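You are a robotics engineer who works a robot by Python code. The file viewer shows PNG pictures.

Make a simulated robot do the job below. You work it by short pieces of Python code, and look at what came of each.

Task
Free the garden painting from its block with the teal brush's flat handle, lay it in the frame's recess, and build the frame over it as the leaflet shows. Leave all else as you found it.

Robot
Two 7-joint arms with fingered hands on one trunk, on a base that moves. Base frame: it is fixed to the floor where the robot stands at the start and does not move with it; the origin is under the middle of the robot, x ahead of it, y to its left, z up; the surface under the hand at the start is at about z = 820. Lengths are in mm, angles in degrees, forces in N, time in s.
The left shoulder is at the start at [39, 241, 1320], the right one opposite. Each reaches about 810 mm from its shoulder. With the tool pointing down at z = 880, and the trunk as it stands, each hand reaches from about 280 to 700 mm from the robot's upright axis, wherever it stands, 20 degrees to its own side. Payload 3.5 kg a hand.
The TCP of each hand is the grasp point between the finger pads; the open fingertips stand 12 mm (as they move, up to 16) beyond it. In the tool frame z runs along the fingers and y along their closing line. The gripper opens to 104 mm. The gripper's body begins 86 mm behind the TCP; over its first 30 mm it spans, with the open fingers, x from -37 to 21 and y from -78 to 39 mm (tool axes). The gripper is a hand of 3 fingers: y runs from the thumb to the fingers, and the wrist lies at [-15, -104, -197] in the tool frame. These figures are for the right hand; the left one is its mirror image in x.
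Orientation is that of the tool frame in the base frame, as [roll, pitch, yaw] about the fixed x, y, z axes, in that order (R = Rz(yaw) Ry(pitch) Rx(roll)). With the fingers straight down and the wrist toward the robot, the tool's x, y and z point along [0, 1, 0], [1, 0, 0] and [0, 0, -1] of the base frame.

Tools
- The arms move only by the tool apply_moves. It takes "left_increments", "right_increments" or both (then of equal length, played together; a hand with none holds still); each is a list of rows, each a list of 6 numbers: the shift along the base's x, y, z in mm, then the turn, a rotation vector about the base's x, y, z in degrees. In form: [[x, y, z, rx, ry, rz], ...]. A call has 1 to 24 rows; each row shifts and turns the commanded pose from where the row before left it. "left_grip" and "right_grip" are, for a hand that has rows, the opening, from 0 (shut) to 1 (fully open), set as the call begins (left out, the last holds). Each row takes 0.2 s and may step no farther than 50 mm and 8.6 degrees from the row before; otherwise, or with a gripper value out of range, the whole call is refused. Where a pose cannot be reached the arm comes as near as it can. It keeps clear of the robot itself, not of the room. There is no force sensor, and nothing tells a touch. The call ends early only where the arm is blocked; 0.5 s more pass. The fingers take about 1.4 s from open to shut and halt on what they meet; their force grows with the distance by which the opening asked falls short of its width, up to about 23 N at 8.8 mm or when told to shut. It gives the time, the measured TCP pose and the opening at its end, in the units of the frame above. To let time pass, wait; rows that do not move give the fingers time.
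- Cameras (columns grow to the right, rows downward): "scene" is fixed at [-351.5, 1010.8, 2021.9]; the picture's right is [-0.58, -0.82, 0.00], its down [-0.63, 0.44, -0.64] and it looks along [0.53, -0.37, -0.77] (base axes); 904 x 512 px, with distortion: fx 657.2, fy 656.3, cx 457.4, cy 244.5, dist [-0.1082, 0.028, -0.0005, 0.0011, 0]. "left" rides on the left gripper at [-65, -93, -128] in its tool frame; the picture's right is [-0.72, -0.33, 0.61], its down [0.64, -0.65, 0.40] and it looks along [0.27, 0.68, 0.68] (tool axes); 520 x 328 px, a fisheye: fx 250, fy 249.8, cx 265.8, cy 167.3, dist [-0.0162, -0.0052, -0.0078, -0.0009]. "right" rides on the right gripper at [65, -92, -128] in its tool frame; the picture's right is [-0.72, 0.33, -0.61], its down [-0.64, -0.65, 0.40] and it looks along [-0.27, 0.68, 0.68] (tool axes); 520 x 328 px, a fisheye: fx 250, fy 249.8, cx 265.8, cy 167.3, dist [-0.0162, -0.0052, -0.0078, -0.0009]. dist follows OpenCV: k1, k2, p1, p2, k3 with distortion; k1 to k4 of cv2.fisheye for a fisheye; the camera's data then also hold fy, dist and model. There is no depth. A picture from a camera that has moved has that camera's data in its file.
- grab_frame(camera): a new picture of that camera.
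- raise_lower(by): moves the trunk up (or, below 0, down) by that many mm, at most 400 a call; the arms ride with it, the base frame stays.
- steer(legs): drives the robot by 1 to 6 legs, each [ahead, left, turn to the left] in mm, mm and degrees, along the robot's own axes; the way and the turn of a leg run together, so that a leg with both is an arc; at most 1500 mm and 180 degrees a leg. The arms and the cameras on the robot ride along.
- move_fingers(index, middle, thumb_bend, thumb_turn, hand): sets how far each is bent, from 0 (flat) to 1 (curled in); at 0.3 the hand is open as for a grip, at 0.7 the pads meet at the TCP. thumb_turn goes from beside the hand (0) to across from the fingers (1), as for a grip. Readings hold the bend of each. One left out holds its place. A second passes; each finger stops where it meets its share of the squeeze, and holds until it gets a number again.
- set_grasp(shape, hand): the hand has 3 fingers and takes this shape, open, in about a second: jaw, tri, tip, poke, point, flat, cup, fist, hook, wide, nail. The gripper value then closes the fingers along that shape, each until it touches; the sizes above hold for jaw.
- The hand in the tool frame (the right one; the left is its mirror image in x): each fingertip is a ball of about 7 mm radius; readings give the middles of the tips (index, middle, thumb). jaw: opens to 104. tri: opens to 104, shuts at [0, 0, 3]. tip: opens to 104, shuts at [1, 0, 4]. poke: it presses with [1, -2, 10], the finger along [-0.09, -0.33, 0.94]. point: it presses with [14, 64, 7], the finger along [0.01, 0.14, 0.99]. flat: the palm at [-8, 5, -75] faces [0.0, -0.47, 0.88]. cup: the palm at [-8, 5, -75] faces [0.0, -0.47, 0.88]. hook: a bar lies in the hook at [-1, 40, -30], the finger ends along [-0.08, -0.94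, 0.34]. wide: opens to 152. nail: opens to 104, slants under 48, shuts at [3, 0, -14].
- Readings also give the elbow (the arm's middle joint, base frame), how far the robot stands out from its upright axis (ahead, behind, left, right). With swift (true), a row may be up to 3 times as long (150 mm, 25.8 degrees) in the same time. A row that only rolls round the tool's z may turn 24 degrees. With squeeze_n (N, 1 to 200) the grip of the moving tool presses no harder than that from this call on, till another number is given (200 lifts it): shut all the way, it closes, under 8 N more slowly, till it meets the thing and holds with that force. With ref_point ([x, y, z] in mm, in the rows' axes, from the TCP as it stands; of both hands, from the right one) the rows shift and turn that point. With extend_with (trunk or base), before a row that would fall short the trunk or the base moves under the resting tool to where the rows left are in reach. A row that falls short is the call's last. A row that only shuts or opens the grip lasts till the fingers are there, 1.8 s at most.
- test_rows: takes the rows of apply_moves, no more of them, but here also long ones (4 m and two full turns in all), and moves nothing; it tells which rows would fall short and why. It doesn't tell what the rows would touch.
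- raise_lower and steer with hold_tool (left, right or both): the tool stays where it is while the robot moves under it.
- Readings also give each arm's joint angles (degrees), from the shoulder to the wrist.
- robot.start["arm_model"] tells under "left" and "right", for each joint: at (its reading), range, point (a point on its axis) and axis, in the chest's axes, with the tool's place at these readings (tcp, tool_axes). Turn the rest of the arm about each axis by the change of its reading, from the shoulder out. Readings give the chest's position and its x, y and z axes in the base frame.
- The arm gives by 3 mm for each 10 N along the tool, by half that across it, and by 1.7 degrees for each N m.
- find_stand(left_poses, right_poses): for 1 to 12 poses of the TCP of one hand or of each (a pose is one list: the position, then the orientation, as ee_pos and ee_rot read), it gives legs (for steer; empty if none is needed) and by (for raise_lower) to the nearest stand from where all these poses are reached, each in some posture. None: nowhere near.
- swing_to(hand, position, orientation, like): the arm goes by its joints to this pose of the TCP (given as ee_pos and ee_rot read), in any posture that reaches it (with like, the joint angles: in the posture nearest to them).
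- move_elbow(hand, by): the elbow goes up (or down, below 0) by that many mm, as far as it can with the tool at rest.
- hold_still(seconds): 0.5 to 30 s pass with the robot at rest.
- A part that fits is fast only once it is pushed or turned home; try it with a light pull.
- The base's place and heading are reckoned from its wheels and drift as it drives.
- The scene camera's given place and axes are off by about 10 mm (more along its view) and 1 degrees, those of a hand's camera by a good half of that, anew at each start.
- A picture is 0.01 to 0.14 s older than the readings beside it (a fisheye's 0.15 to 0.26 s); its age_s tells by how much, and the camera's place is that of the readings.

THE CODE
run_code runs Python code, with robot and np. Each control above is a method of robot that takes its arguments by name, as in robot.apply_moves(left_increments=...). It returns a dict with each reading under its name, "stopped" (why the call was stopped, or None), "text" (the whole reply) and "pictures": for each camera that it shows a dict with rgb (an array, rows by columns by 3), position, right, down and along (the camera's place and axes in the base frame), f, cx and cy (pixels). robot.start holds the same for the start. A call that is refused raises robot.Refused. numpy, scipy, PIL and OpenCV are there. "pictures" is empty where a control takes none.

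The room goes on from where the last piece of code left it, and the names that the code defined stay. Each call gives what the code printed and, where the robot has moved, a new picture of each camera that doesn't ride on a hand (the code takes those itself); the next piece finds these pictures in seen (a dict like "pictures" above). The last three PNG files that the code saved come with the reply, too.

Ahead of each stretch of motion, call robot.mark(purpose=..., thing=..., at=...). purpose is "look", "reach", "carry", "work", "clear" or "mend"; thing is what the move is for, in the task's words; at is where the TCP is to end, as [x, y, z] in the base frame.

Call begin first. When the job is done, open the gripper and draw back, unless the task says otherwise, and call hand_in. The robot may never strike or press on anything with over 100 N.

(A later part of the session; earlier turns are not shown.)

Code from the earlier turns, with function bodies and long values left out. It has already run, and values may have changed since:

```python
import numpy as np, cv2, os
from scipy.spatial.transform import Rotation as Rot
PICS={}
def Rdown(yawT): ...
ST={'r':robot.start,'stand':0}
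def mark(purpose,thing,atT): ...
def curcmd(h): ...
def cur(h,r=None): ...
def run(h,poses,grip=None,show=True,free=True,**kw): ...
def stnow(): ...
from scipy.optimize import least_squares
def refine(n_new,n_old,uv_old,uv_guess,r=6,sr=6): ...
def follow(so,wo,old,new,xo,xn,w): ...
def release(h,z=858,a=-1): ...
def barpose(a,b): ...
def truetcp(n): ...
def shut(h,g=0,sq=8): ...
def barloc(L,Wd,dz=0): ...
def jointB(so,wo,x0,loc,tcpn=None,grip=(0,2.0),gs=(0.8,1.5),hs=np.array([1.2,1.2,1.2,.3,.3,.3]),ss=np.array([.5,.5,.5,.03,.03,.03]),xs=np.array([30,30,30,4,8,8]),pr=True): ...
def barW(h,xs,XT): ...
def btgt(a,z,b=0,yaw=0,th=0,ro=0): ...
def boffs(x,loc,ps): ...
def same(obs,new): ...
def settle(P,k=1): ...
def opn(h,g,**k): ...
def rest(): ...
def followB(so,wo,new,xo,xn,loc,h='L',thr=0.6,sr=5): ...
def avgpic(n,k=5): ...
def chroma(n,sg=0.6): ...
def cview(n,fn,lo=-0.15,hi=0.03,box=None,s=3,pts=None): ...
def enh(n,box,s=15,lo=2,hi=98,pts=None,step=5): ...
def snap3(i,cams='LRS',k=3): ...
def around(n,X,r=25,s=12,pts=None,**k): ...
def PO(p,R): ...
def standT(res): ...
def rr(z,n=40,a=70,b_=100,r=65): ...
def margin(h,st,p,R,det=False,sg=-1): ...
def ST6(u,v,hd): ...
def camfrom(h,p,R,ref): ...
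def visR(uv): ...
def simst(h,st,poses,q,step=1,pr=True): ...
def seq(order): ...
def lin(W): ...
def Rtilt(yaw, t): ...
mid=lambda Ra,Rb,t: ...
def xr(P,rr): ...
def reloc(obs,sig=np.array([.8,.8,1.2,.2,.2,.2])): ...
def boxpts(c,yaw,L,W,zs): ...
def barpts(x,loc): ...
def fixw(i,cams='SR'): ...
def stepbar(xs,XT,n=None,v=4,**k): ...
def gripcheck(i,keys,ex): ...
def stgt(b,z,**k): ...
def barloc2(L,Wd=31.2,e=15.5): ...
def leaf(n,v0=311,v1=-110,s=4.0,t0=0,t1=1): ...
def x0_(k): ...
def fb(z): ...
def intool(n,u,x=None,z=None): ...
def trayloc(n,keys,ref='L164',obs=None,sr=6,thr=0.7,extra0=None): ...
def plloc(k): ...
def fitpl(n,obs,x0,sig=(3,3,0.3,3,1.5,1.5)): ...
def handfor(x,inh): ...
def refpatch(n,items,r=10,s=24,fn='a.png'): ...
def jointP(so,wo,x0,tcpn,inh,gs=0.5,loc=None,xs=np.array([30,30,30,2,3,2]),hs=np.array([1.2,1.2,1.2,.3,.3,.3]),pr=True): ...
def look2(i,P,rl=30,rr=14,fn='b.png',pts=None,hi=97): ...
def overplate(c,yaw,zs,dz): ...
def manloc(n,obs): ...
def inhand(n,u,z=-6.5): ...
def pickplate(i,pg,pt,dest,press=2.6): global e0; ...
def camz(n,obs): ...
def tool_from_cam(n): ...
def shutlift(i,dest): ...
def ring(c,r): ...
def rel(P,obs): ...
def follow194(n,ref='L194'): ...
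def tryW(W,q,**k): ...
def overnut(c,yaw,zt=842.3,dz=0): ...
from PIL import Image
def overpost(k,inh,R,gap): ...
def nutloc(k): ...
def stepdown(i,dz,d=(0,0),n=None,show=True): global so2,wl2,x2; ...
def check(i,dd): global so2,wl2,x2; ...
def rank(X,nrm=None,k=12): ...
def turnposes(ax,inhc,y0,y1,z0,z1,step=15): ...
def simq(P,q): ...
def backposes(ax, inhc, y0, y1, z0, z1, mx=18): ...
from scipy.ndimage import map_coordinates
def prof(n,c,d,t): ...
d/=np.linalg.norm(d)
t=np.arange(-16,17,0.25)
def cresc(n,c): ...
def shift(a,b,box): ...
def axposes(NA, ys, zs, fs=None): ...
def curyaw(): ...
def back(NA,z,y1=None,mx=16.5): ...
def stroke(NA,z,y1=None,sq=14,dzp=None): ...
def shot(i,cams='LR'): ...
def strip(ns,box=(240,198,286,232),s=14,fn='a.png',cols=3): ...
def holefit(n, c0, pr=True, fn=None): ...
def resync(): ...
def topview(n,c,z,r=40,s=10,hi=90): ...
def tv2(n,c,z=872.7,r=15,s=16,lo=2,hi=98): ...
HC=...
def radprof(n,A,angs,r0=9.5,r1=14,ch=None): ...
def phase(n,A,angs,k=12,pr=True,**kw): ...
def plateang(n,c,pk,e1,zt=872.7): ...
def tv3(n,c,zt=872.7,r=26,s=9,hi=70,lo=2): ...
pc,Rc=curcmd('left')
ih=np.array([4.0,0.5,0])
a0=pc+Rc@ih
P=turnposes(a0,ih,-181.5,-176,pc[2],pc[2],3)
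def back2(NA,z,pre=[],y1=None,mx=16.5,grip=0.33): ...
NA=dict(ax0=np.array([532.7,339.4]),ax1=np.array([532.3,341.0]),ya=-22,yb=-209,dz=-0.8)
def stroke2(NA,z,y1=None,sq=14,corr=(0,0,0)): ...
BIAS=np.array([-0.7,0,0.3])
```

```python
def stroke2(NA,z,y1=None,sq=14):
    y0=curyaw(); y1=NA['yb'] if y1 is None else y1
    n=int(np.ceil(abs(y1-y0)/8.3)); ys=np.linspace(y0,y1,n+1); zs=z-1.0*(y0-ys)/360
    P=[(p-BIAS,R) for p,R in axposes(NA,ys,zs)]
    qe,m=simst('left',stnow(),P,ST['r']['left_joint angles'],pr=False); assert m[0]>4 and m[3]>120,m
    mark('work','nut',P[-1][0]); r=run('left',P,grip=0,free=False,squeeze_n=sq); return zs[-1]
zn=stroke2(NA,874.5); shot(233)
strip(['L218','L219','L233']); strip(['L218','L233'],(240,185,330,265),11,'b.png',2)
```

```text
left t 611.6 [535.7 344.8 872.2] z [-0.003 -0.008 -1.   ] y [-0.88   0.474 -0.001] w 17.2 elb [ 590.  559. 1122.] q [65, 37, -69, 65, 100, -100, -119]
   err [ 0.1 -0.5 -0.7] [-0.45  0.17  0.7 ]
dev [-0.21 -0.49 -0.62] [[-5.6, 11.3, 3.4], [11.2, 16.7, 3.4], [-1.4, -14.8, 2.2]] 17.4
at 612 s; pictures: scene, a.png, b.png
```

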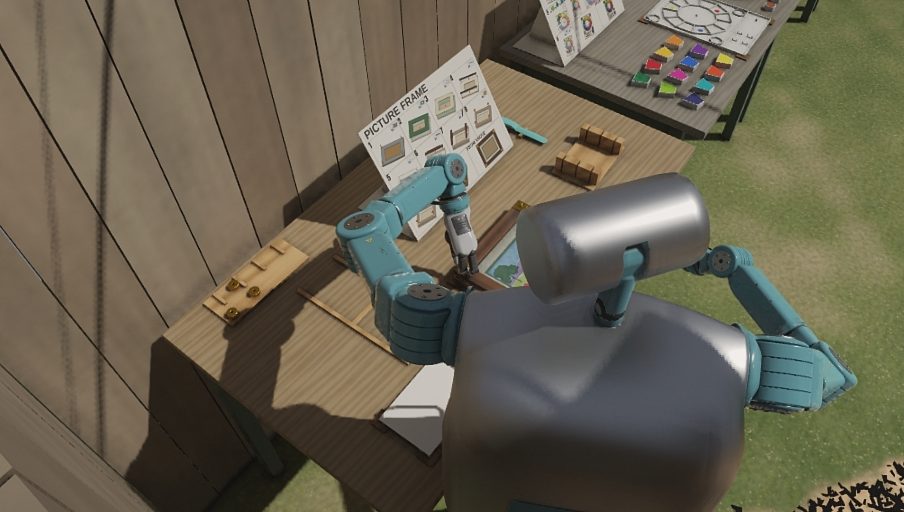

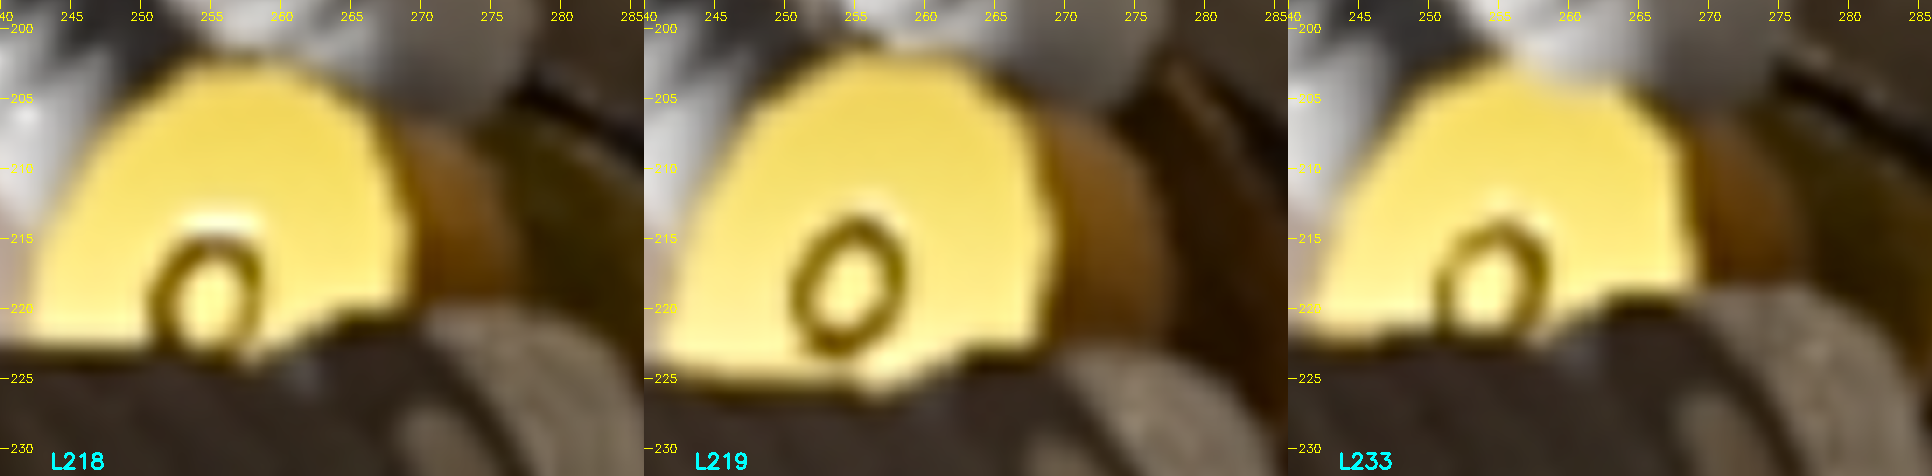

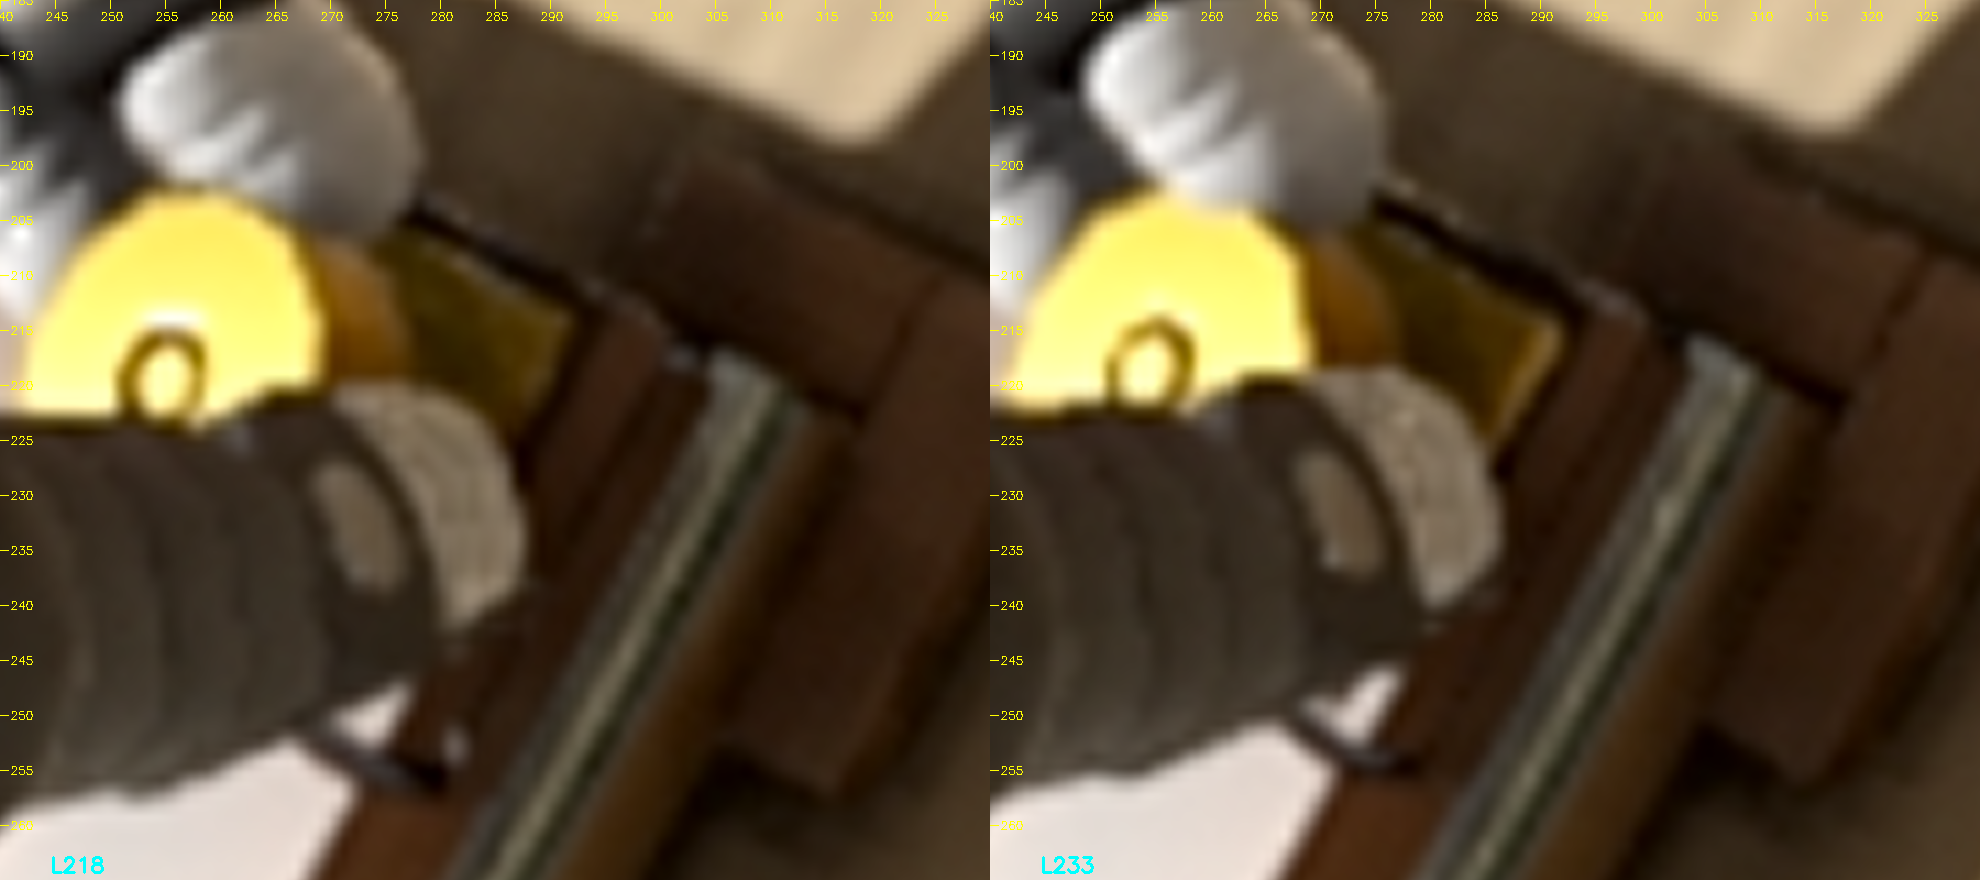

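```python
def lr(n,c):
    y=prof(n,c,d,t); bg=y[(t>-10)&(t<-7)].mean(); 
    l=((bg-y)[(t>-5.5)&(t<0)]).sum()*.25/bg; r=((bg-y)[(t>0)&(t<5.5)]).sum()*.25/bg
    print(n,round(l,2),round(r,2),round(l-r,2),y[(t>-6)&(t<6)][::2].round().astype(int).tolist())
HC['L233']=(254.5,218.8)
for n in ['L217','L218','L219','L233']: lr(n,np.array(HC[n])+[0,-0.6])
holefit('L233',HC['L233'])
```

```text
L217 1.88 0.13 1.74 [174, 172, 161, 139, 108, 72, 46, 44, 69, 107, 142, 166, 180, 185, 185, 184, 175, 158, 141, 135, 143, 159, 175, 183]
L218 1.13 0.57 0.56 [174, 174, 170, 154, 123, 88, 70, 80, 112, 149, 176, 187, 188, 187, 183, 169, 146, 119, 100, 106, 135, 164, 176, 176]
L219 1.06 0.81 0.25 [167, 166, 161, 146, 118, 88, 75, 87, 116, 148, 171, 180, 181, 180, 172, 154, 127, 99, 83, 94, 125, 153, 168, 173]
L233 0.49 1.3 -0.81 [173, 173, 170, 156, 134, 118, 119, 135, 156, 173, 184, 187, 187, 180, 161, 133, 103, 80, 74, 91, 122, 145, 146, 132]
code475:9: RuntimeWarning: overflow encountered in exp
  def sd(c,r): return 1/(1+np.exp((np.linalg.norm(np.stack([xx-c[0],yy-c[1]],-1)@Ji.T,axis=-1)-r)/0.08))
L233 [254.57, 218.8, -0.32, 3.27, 2.27, 169.64, 0.29, 188.13, -0.11, 0.73] 148
at 612 s; pictures: none, as the robot has not moved
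```

```python
NA['dz']=1.0
back2(NA,874.6,pre=[np.array([0,0,1.5]),np.array([0,0,3.])]); shot(234)
uv,sc=refine('L234','L232',(261.6,217.9),(261,218),r=14,sr=7); print(uv,sc)
for z in(0,1,2,3): print(inhand('L234',uv,z).round(1))
strip(['L232','L234'],(235,180,325,260),11,'a.png',2)
```

```text
left t 615.6 [530.4 333.5 873.4] z [-0.005 -0.004 -1.   ] y [ 0.93  -0.368 -0.003] w 36.0 elb [ 569.  634. 1043.] q [38, 39, -53, 115, 12, -104, 92]
   err [-0.9 -1.4 -0.9] [-0.2   0.27  0.41]
dev [-1.08 -1.11 -1.16] [[-5.9, 24.0, 4.1], [11.3, 23.8, 4.0], [-0.3, -26.5, 3.1]] 36.0
(258.5, 219.75) 0.9070850610733032
[ 4.9 -0.7  0. ]
[5.5 0.  1. ]
[6.1 0.7 2. ]
[6.6 1.5 3. ]
at 616 s; pictures: scene, a.png
```

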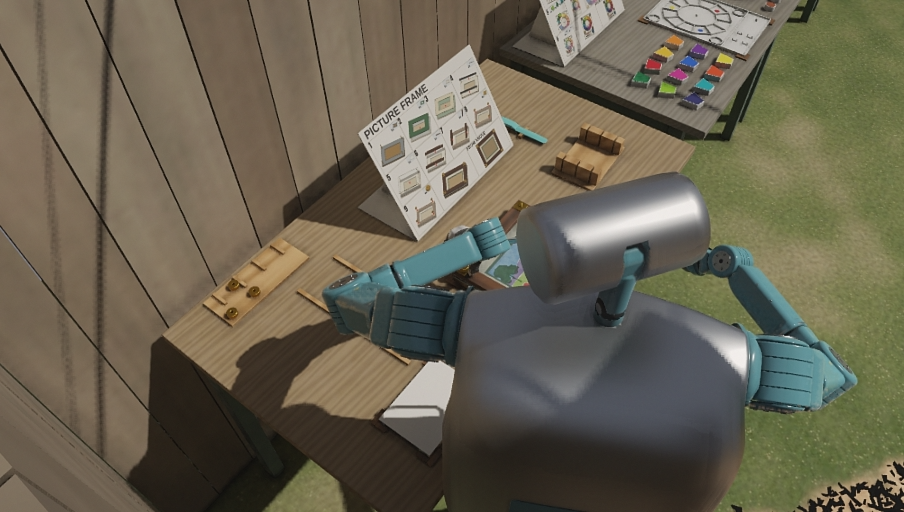

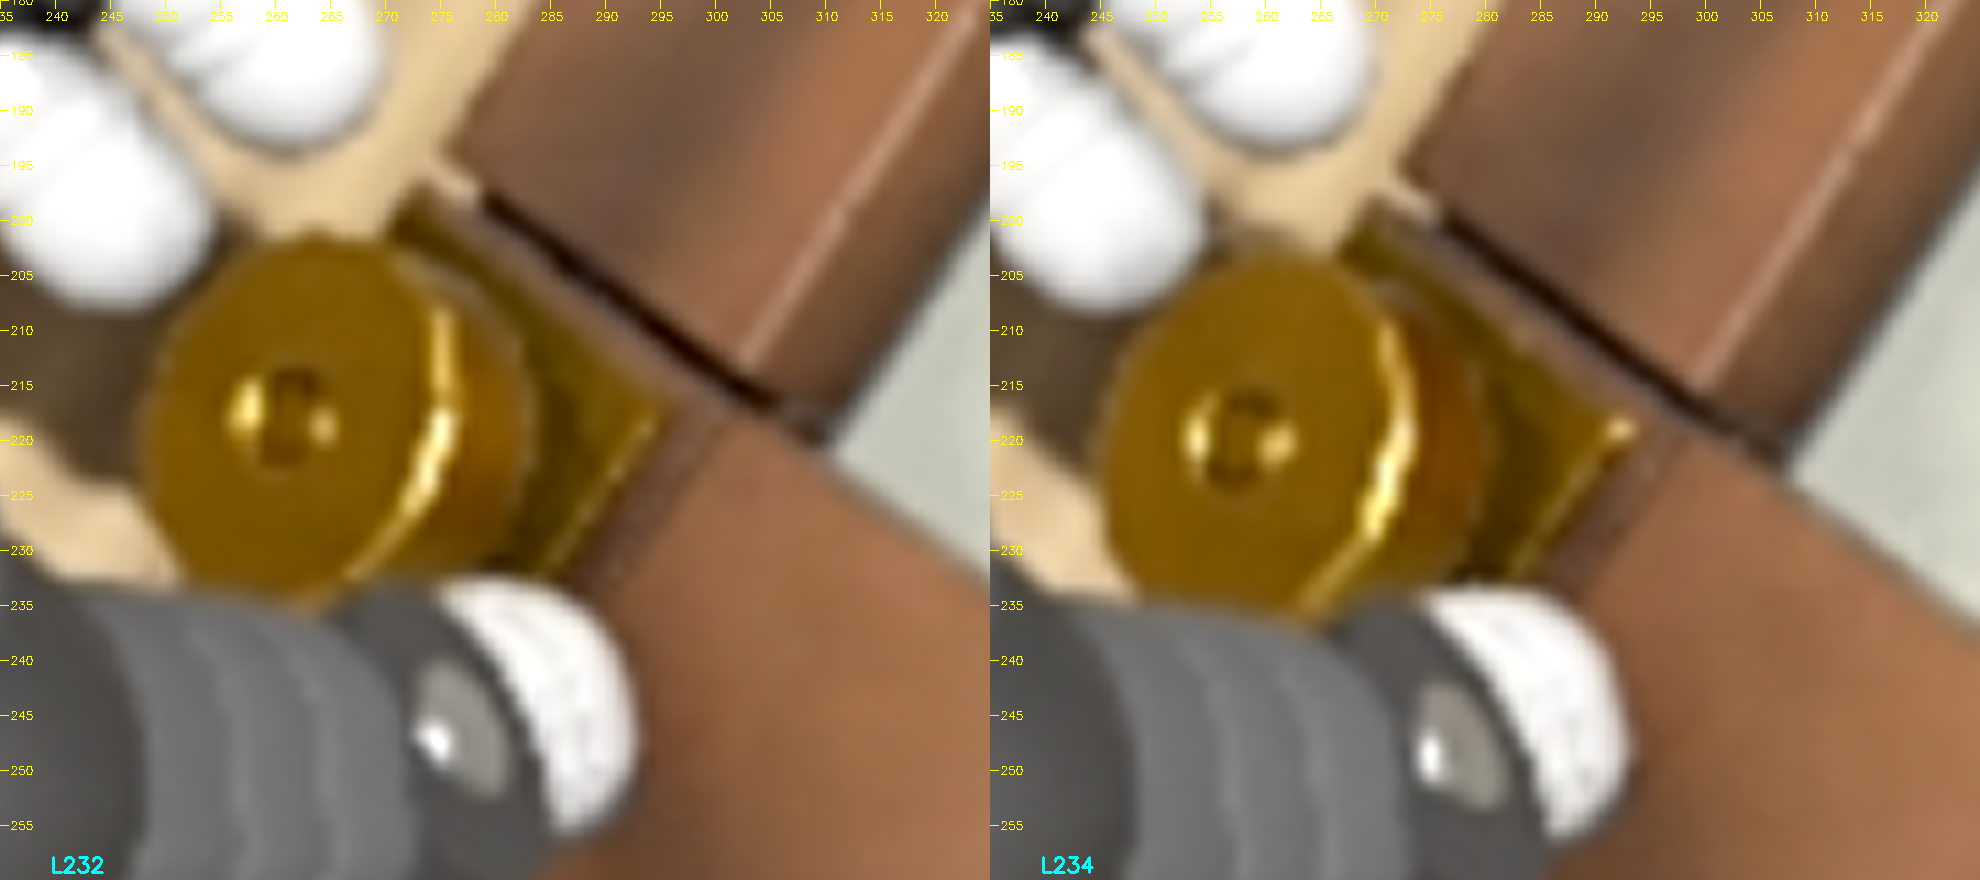

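```python
zn=stroke2(NA,875.2); shot(235)
print(np.degrees(Rot.from_matrix(cur('left')[1]@curcmd('left')[1].T).as_rotvec()).round(2))
uv,sc=refine('L235','L233',HC['L233'],(256,219),r=5,sr=6); print(uv,sc); HC['L235']=uv
for n in ['L233','L235']: lr(n,np.array(HC[n])+[0,-0.6])
strip(['L219','L233','L235']); strip(['L233','L235'],(240,185,330,265),11,'b.png',2)
```

```text
left t 621.9 [534.9 344.1 873.9] z [-0.002 -0.006 -1.   ] y [-0.879  0.477 -0.001] w 16.1 elb [ 594.  556. 1125.] q [66, 37, -70, 65, 101, -99, -119]
   err [-0.7 -1.2 -1.5] [-0.33  0.13  0.52]
dev [-0.49 -0.67 -1.61] [[-7.4, 9.6, 3.1], [11.4, 15.1, 4.2], [-0.4, -16.8, 1.9]] 16.1
[-0.18 -0.03  0.55]
(258.25, 220.25) 0.9223196506500244
L233 0.49 1.3 -0.81 [173, 173, 170, 156, 134, 118, 119, 135, 156, 173, 184, 187, 187, 180, 161, 133, 103, 80, 74, 91, 122, 145, 146, 132]
L235 0.51 1.88 -1.38 [179, 178, 171, 152, 126, 117, 131, 155, 175, 186, 191, 193, 192, 179, 145, 103, 72, 61, 73, 96, 115, 120, 112, 96]
at 622 s; pictures: scene, a.png, b.png
```

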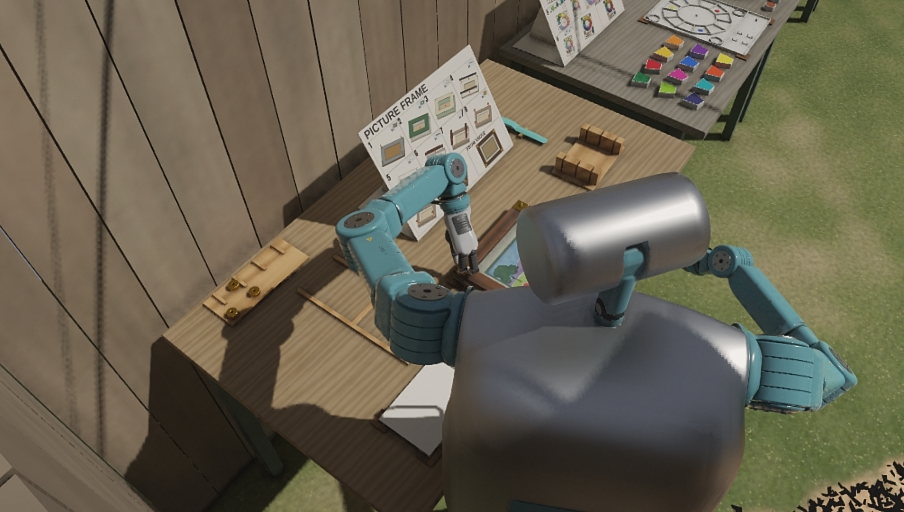

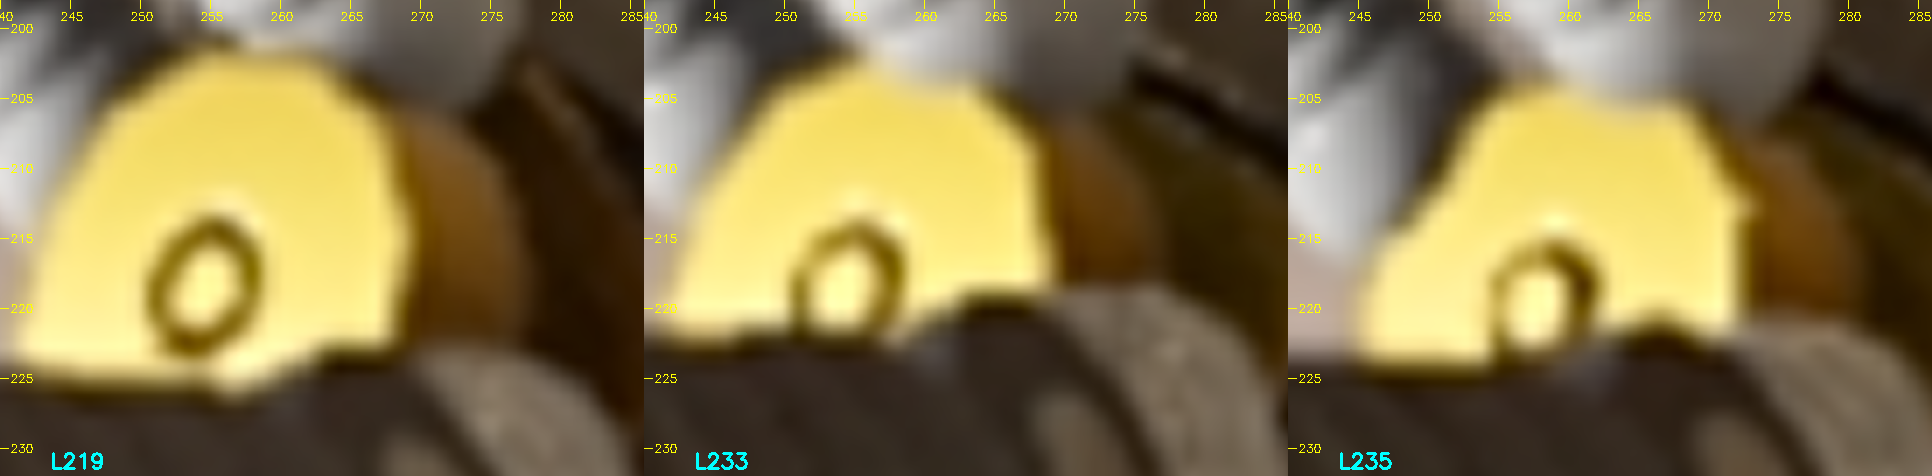

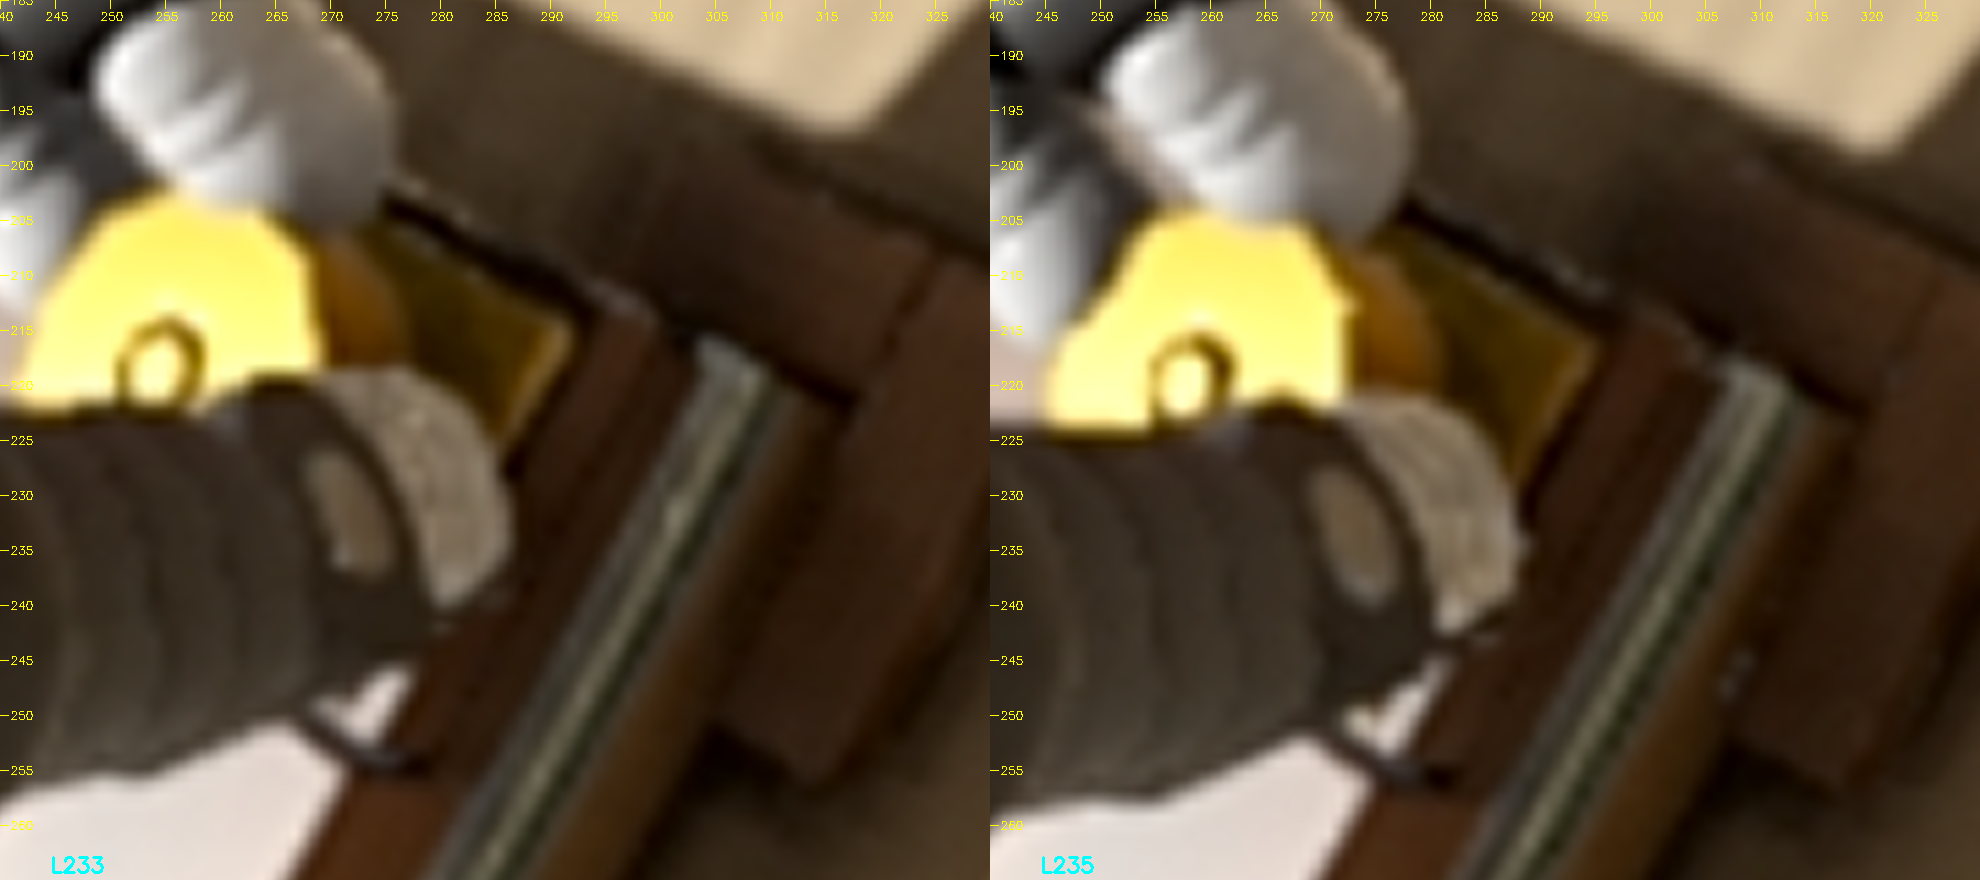

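```python
def cycle(i,z,ref='L232',refuv=(261.6,217.9),sq=14,pre=[]):
    back2(NA,z,pre=pre); shot(i,'L'); n='L%d'%i
    uv,sc=refine(n,ref,refuv,(260,219),r=14,sr=7); HC[n]=uv; h=inhand(n,uv,1.2); print('  grip',uv,round(sc,2),h.round(1))
    # height from the picture, taking the sideways place as centred
    zz=min(np.arange(-6,7,0.1),key=lambda z_: np.sum((inhand(n,uv,z_)[:2]-[5,0])**2*[0.5,1])); print('  nut top at tool z',round(zz,1))
    return zz
zz=cycle(236,874.9)
zn=stroke2(NA,874.9+np.clip(1.5-zz,-2,2)); shot(237)
print(np.degrees(Rot.from_matrix(cur('left')[1]@curcmd('left')[1].T).as_rotvec()).round(2))
uv,sc=refine('L237','L235',HC['L235'],(257,219),r=5,sr=6); print(uv,sc); HC['L237']=uv
for n in ['L233','L235','L237']: lr(n,np.array(HC[n])+[0,-1.4])
strip(['L233','L235','L237']); strip(['L235','L237'],(240,185,330,265),11,'b.png',2)
```

```text
left t 626.7 [531.4 333.6 873.1] z [-0.004 -0.007 -1.   ] y [ 0.931 -0.366 -0.001] w 34.3 elb [ 572.  634. 1046.] q [39, 40, -55, 115, 12, -104, 94]
   err [ 0.  -1.2 -1.5] [-0.41  0.22  0.55]
dev [-0.34 -1.28 -1.7 ] [[-5.8, 23.7, 3.8], [10.4, 24.1, 4.0], [-0.9, -25.3, 2.3]] 34.3
  grip (258.25, 219.25) 0.85 [5.7 0.1 1.2]
  nut top at tool z 0.9
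left t 633.0 [536.9 344.9 872.7] z [-0.005 -0.001 -1.   ] y [-0.88   0.475  0.004] w 15.2 elb [ 596.  556. 1130.] q [68, 38, -74, 65, 104, -98, -119]
   err [ 1.3 -0.4 -3. ] [-0.08  0.31  0.65]
dev [ 1.61 -0.55 -2.65] [[-4.9, 8.4, 3.1], [10.5, 16.8, 4.1], [0.0, -15.5, 1.2]] 15.2
[-0.14  0.18  0.63]
(256.0, 220.5) 0.9093911647796631
L233 0.55 1.21 -0.66 [171, 172, 172, 168, 154, 135, 120, 119, 131, 150, 168, 180, 183, 177, 162, 138, 110, 85, 72, 83, 117, 151, 165, 162]
L235 0.55 1.69 -1.14 [178, 178, 175, 163, 140, 120, 120, 137, 158, 175, 184, 188, 190, 180, 150, 107, 70, 54, 64, 93, 126, 147, 151, 141]
L237 0.07 2.41 -2.34 [175, 176, 175, 172, 168, 162, 158, 160, 168, 178, 184, 186, 179, 163, 136, 102, 69, 46, 43, 57, 74, 89, 98, 101]
at 634 s; pictures: scene, a.png, b.png
```

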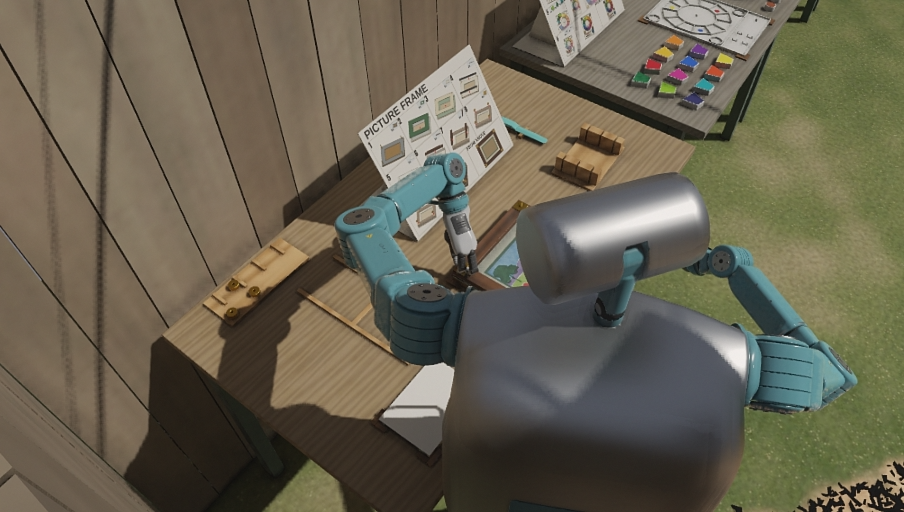

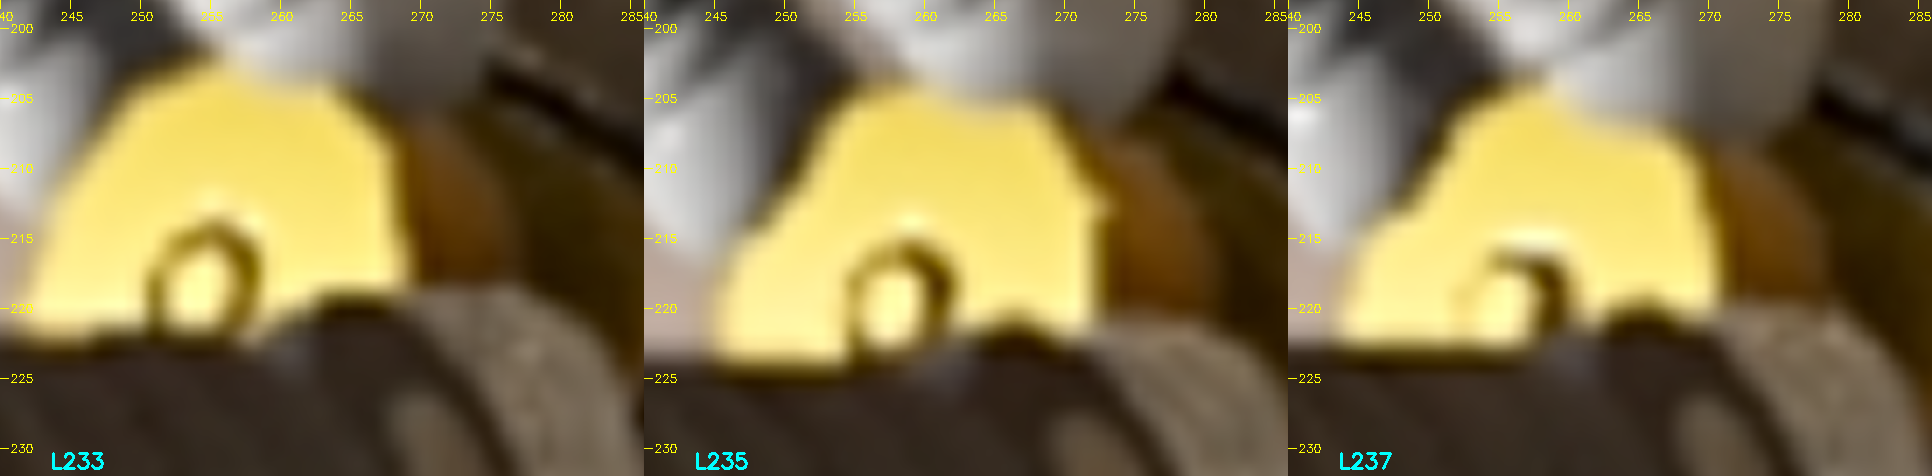

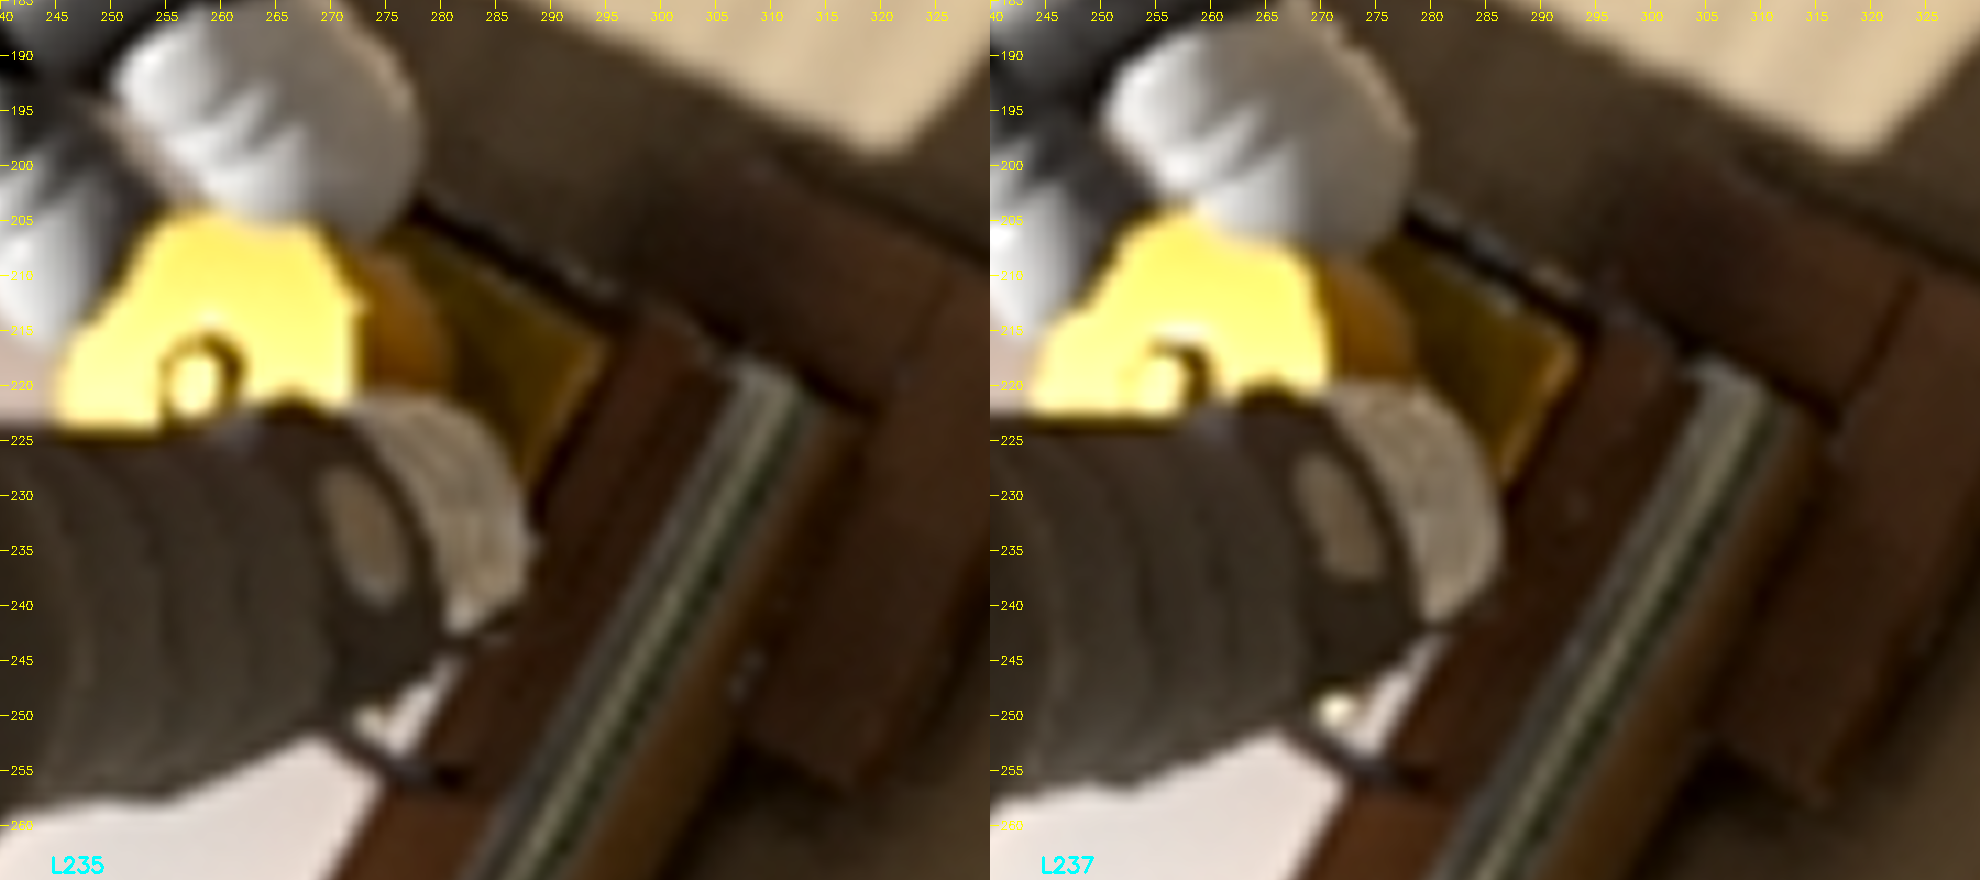

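```python
def cycle(i,z,ref='L232',refuv=(261.6,217.9),sq=14,pre=[]):
    back2(NA,z,pre=pre); shot(i,'LR'); n='L%d'%i
    uv,sc=refine(n,ref,refuv,(260,219),r=14,sr=7); HC[n]=uv; h=inhand(n,uv,1.2); print('  grip',uv,round(sc,2),h.round(1))
    zz=min(np.arange(-6,7,0.1),key=lambda z_: np.sum((inhand(n,uv,z_)[:2]-[5,0])**2*[0.5,1])); print('  nut top at tool z',round(zz,1))
    return zz
zz=cycle(238,875.2)
strip(['R214','R232','R234','R238'],(46,182,72,208),19,'a.png',4)
strip(['L232','L234','L236','L238'],(242,197,292,237),9,'b.png',4)
```

```text
left t 637.9 [532.1 332.5 874.1] z [-0.004 -0.006 -1.   ] y [ 0.931 -0.364 -0.001] w 35.8 elb [ 578.  632. 1047.] q [40, 40, -56, 115, 13, -103, 94]
   err [ 0.7 -2.3 -0.8] [-0.35  0.22  0.63]
dev [ 0.35 -2.22 -1.24] [[-5.2, 23.8, 4.3], [10.5, 24.4, 4.1], [0.5, -24.6, 3.0]] 35.8
  grip (258.75, 220.0) 0.83 [ 6.1 -0.9  1.2]
  nut top at tool z 1.6
at 638 s; pictures: scene, a.png, b.png
```

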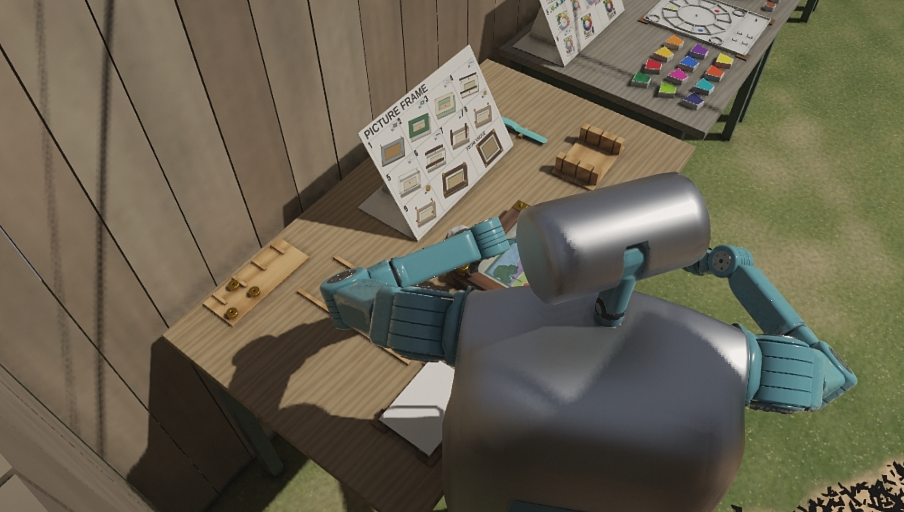

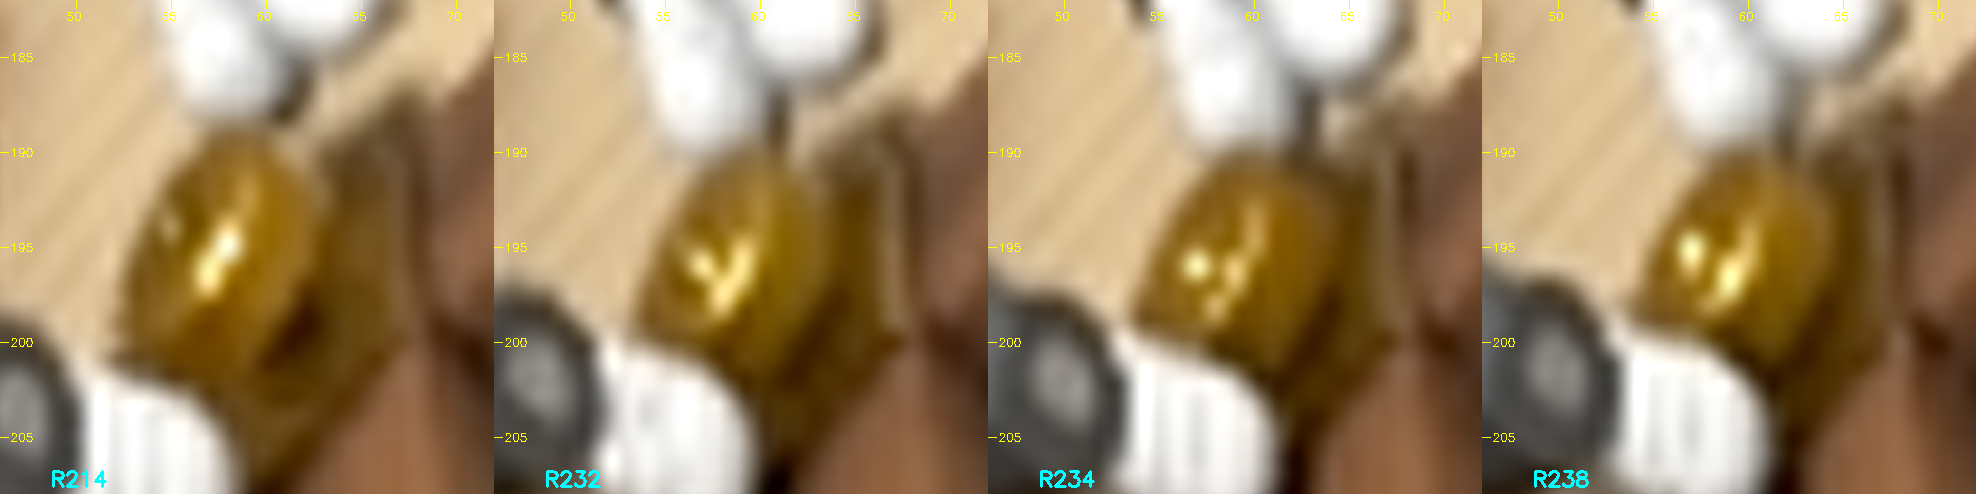

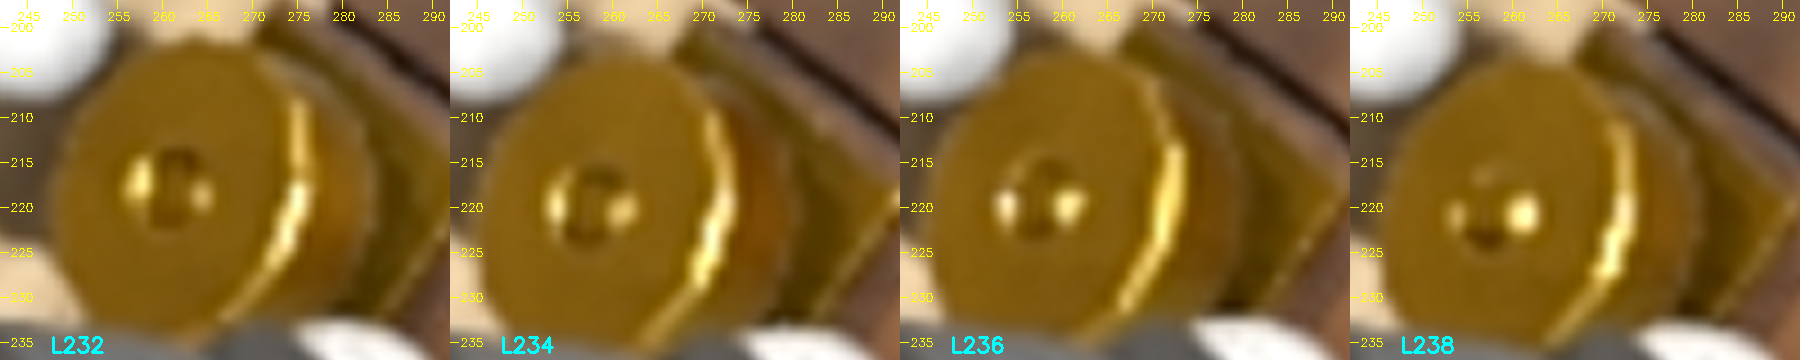

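```python
def shift(a,b,box,g=(0,0),mask=None):
    from scipy.ndimage import gaussian_filter
    x0,y0,x1,y1=box; A=gaussian_filter(PICS[a]['avg'].astype('f8'),(0.7,0.7,0)); B=gaussian_filter(PICS[b]['avg'].astype('f8'),(0.7,0.7,0)); yy,xx=np.mgrid[y0:y1,x0:x1].astype(float)
    m=np.ones(xx.shape,bool) if mask is None else mask(xx,yy)
    f=lambda s: np.concatenate([(map_coordinates(B[...,k],[yy+s[1]-10,xx+s[0]-10],order=3)*s[2]-A[y0:y1,x0:x1,k])[m] for k in range(3)])
    return least_squares(f,[10+g[0],10+g[1],1.],loss='soft_l1',f_scale=4,diff_step=1e-3).x[:2]-10
def nutdrop(a,b):
    g=np.array(HC[b])-np.array(HC[a]); c=np.array(HC[a])
    sn=shift(a,b,(int(c[0])-17,int(c[1])-6,int(c[0])+24,int(c[1])+10),g,lambda x,y: abs(x-c[0]-1)>8)
    sr=shift(a,b,(int(c[0])+24,int(c[1])-16,int(c[0])+52,int(c[1])+8),g)
    return sn.round(2),sr.round(2),round(float((sn-sr*1.12)@[0.935,0.35]),2)
HC['L232']=(261.6,217.9); HC['L234']=(258.5,219.75)
for a,b in [('L232','L234'),('L234','L236'),('L236','L238')]: print(a,b,nutdrop(a,b))
zn=stroke2(NA,875.2+np.clip(1.5-zz,-2,2)); shot(239)
print(np.degrees(Rot.from_matrix(cur('left')[1]@curcmd('left')[1].T).as_rotvec()).round(2))
uv,sc=refine('L239','L237',HC['L237'],(257,219),r=5,sr=6); print(uv,sc); HC['L239']=uv
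for n in ['L235','L237','L239']: lr(n,np.array(HC[n])+[0,-1.4])
strip(['L235','L237','L239']); strip(['L237','L239'],(240,185,330,265),11,'b.png',2)
```

```text
L232 L234 (array([-2.78,  0.49]), array([-3.08,  1.84]), 0.08)
L234 L236 (array([-0.24, -0.57]), array([-0.6 , -0.59]), 0.44)
L236 L238 (array([0.62, 0.82]), array([0.27, 1.36]), 0.06)
left t 644.2 [531.7 347.5 872.3] z [-0.005 -0.001 -1.   ] y [-0.88   0.475  0.004] w 5.6 elb [ 594.  559. 1125.] q [67, 38, -72, 66, 102, -98, -118]
   err [-3.9  2.2 -3. ] [-0.04  0.29  0.63]
dev [-3.59  2.31 -3.07] [[-7.4, 5.9, 3.0], [12.0, 9.9, 3.2], [-10.7, 2.1, -1.7]] 5.6
[0.   0.11 0.52]
(251.75, 213.0) -0.2660204768180847
L235 0.55 1.69 -1.14 [178, 178, 175, 163, 140, 120, 120, 137, 158, 175, 184, 188, 190, 180, 150, 107, 70, 54, 64, 93, 126, 147, 151, 141]
L237 0.07 2.41 -2.34 [175, 176, 175, 172, 168, 162, 158, 160, 168, 178, 184, 186, 179, 163, 136, 102, 69, 46, 43, 57, 74, 89, 98, 101]
L239 -0.46 -0.29 -0.18 [34, 35, 35, 36, 36, 36, 37, 37, 37, 37, 37, 37, 37, 36, 35, 34, 33, 33, 34, 35, 36, 37, 37, 37]
at 645 s; pictures: scene, a.png, b.png
```

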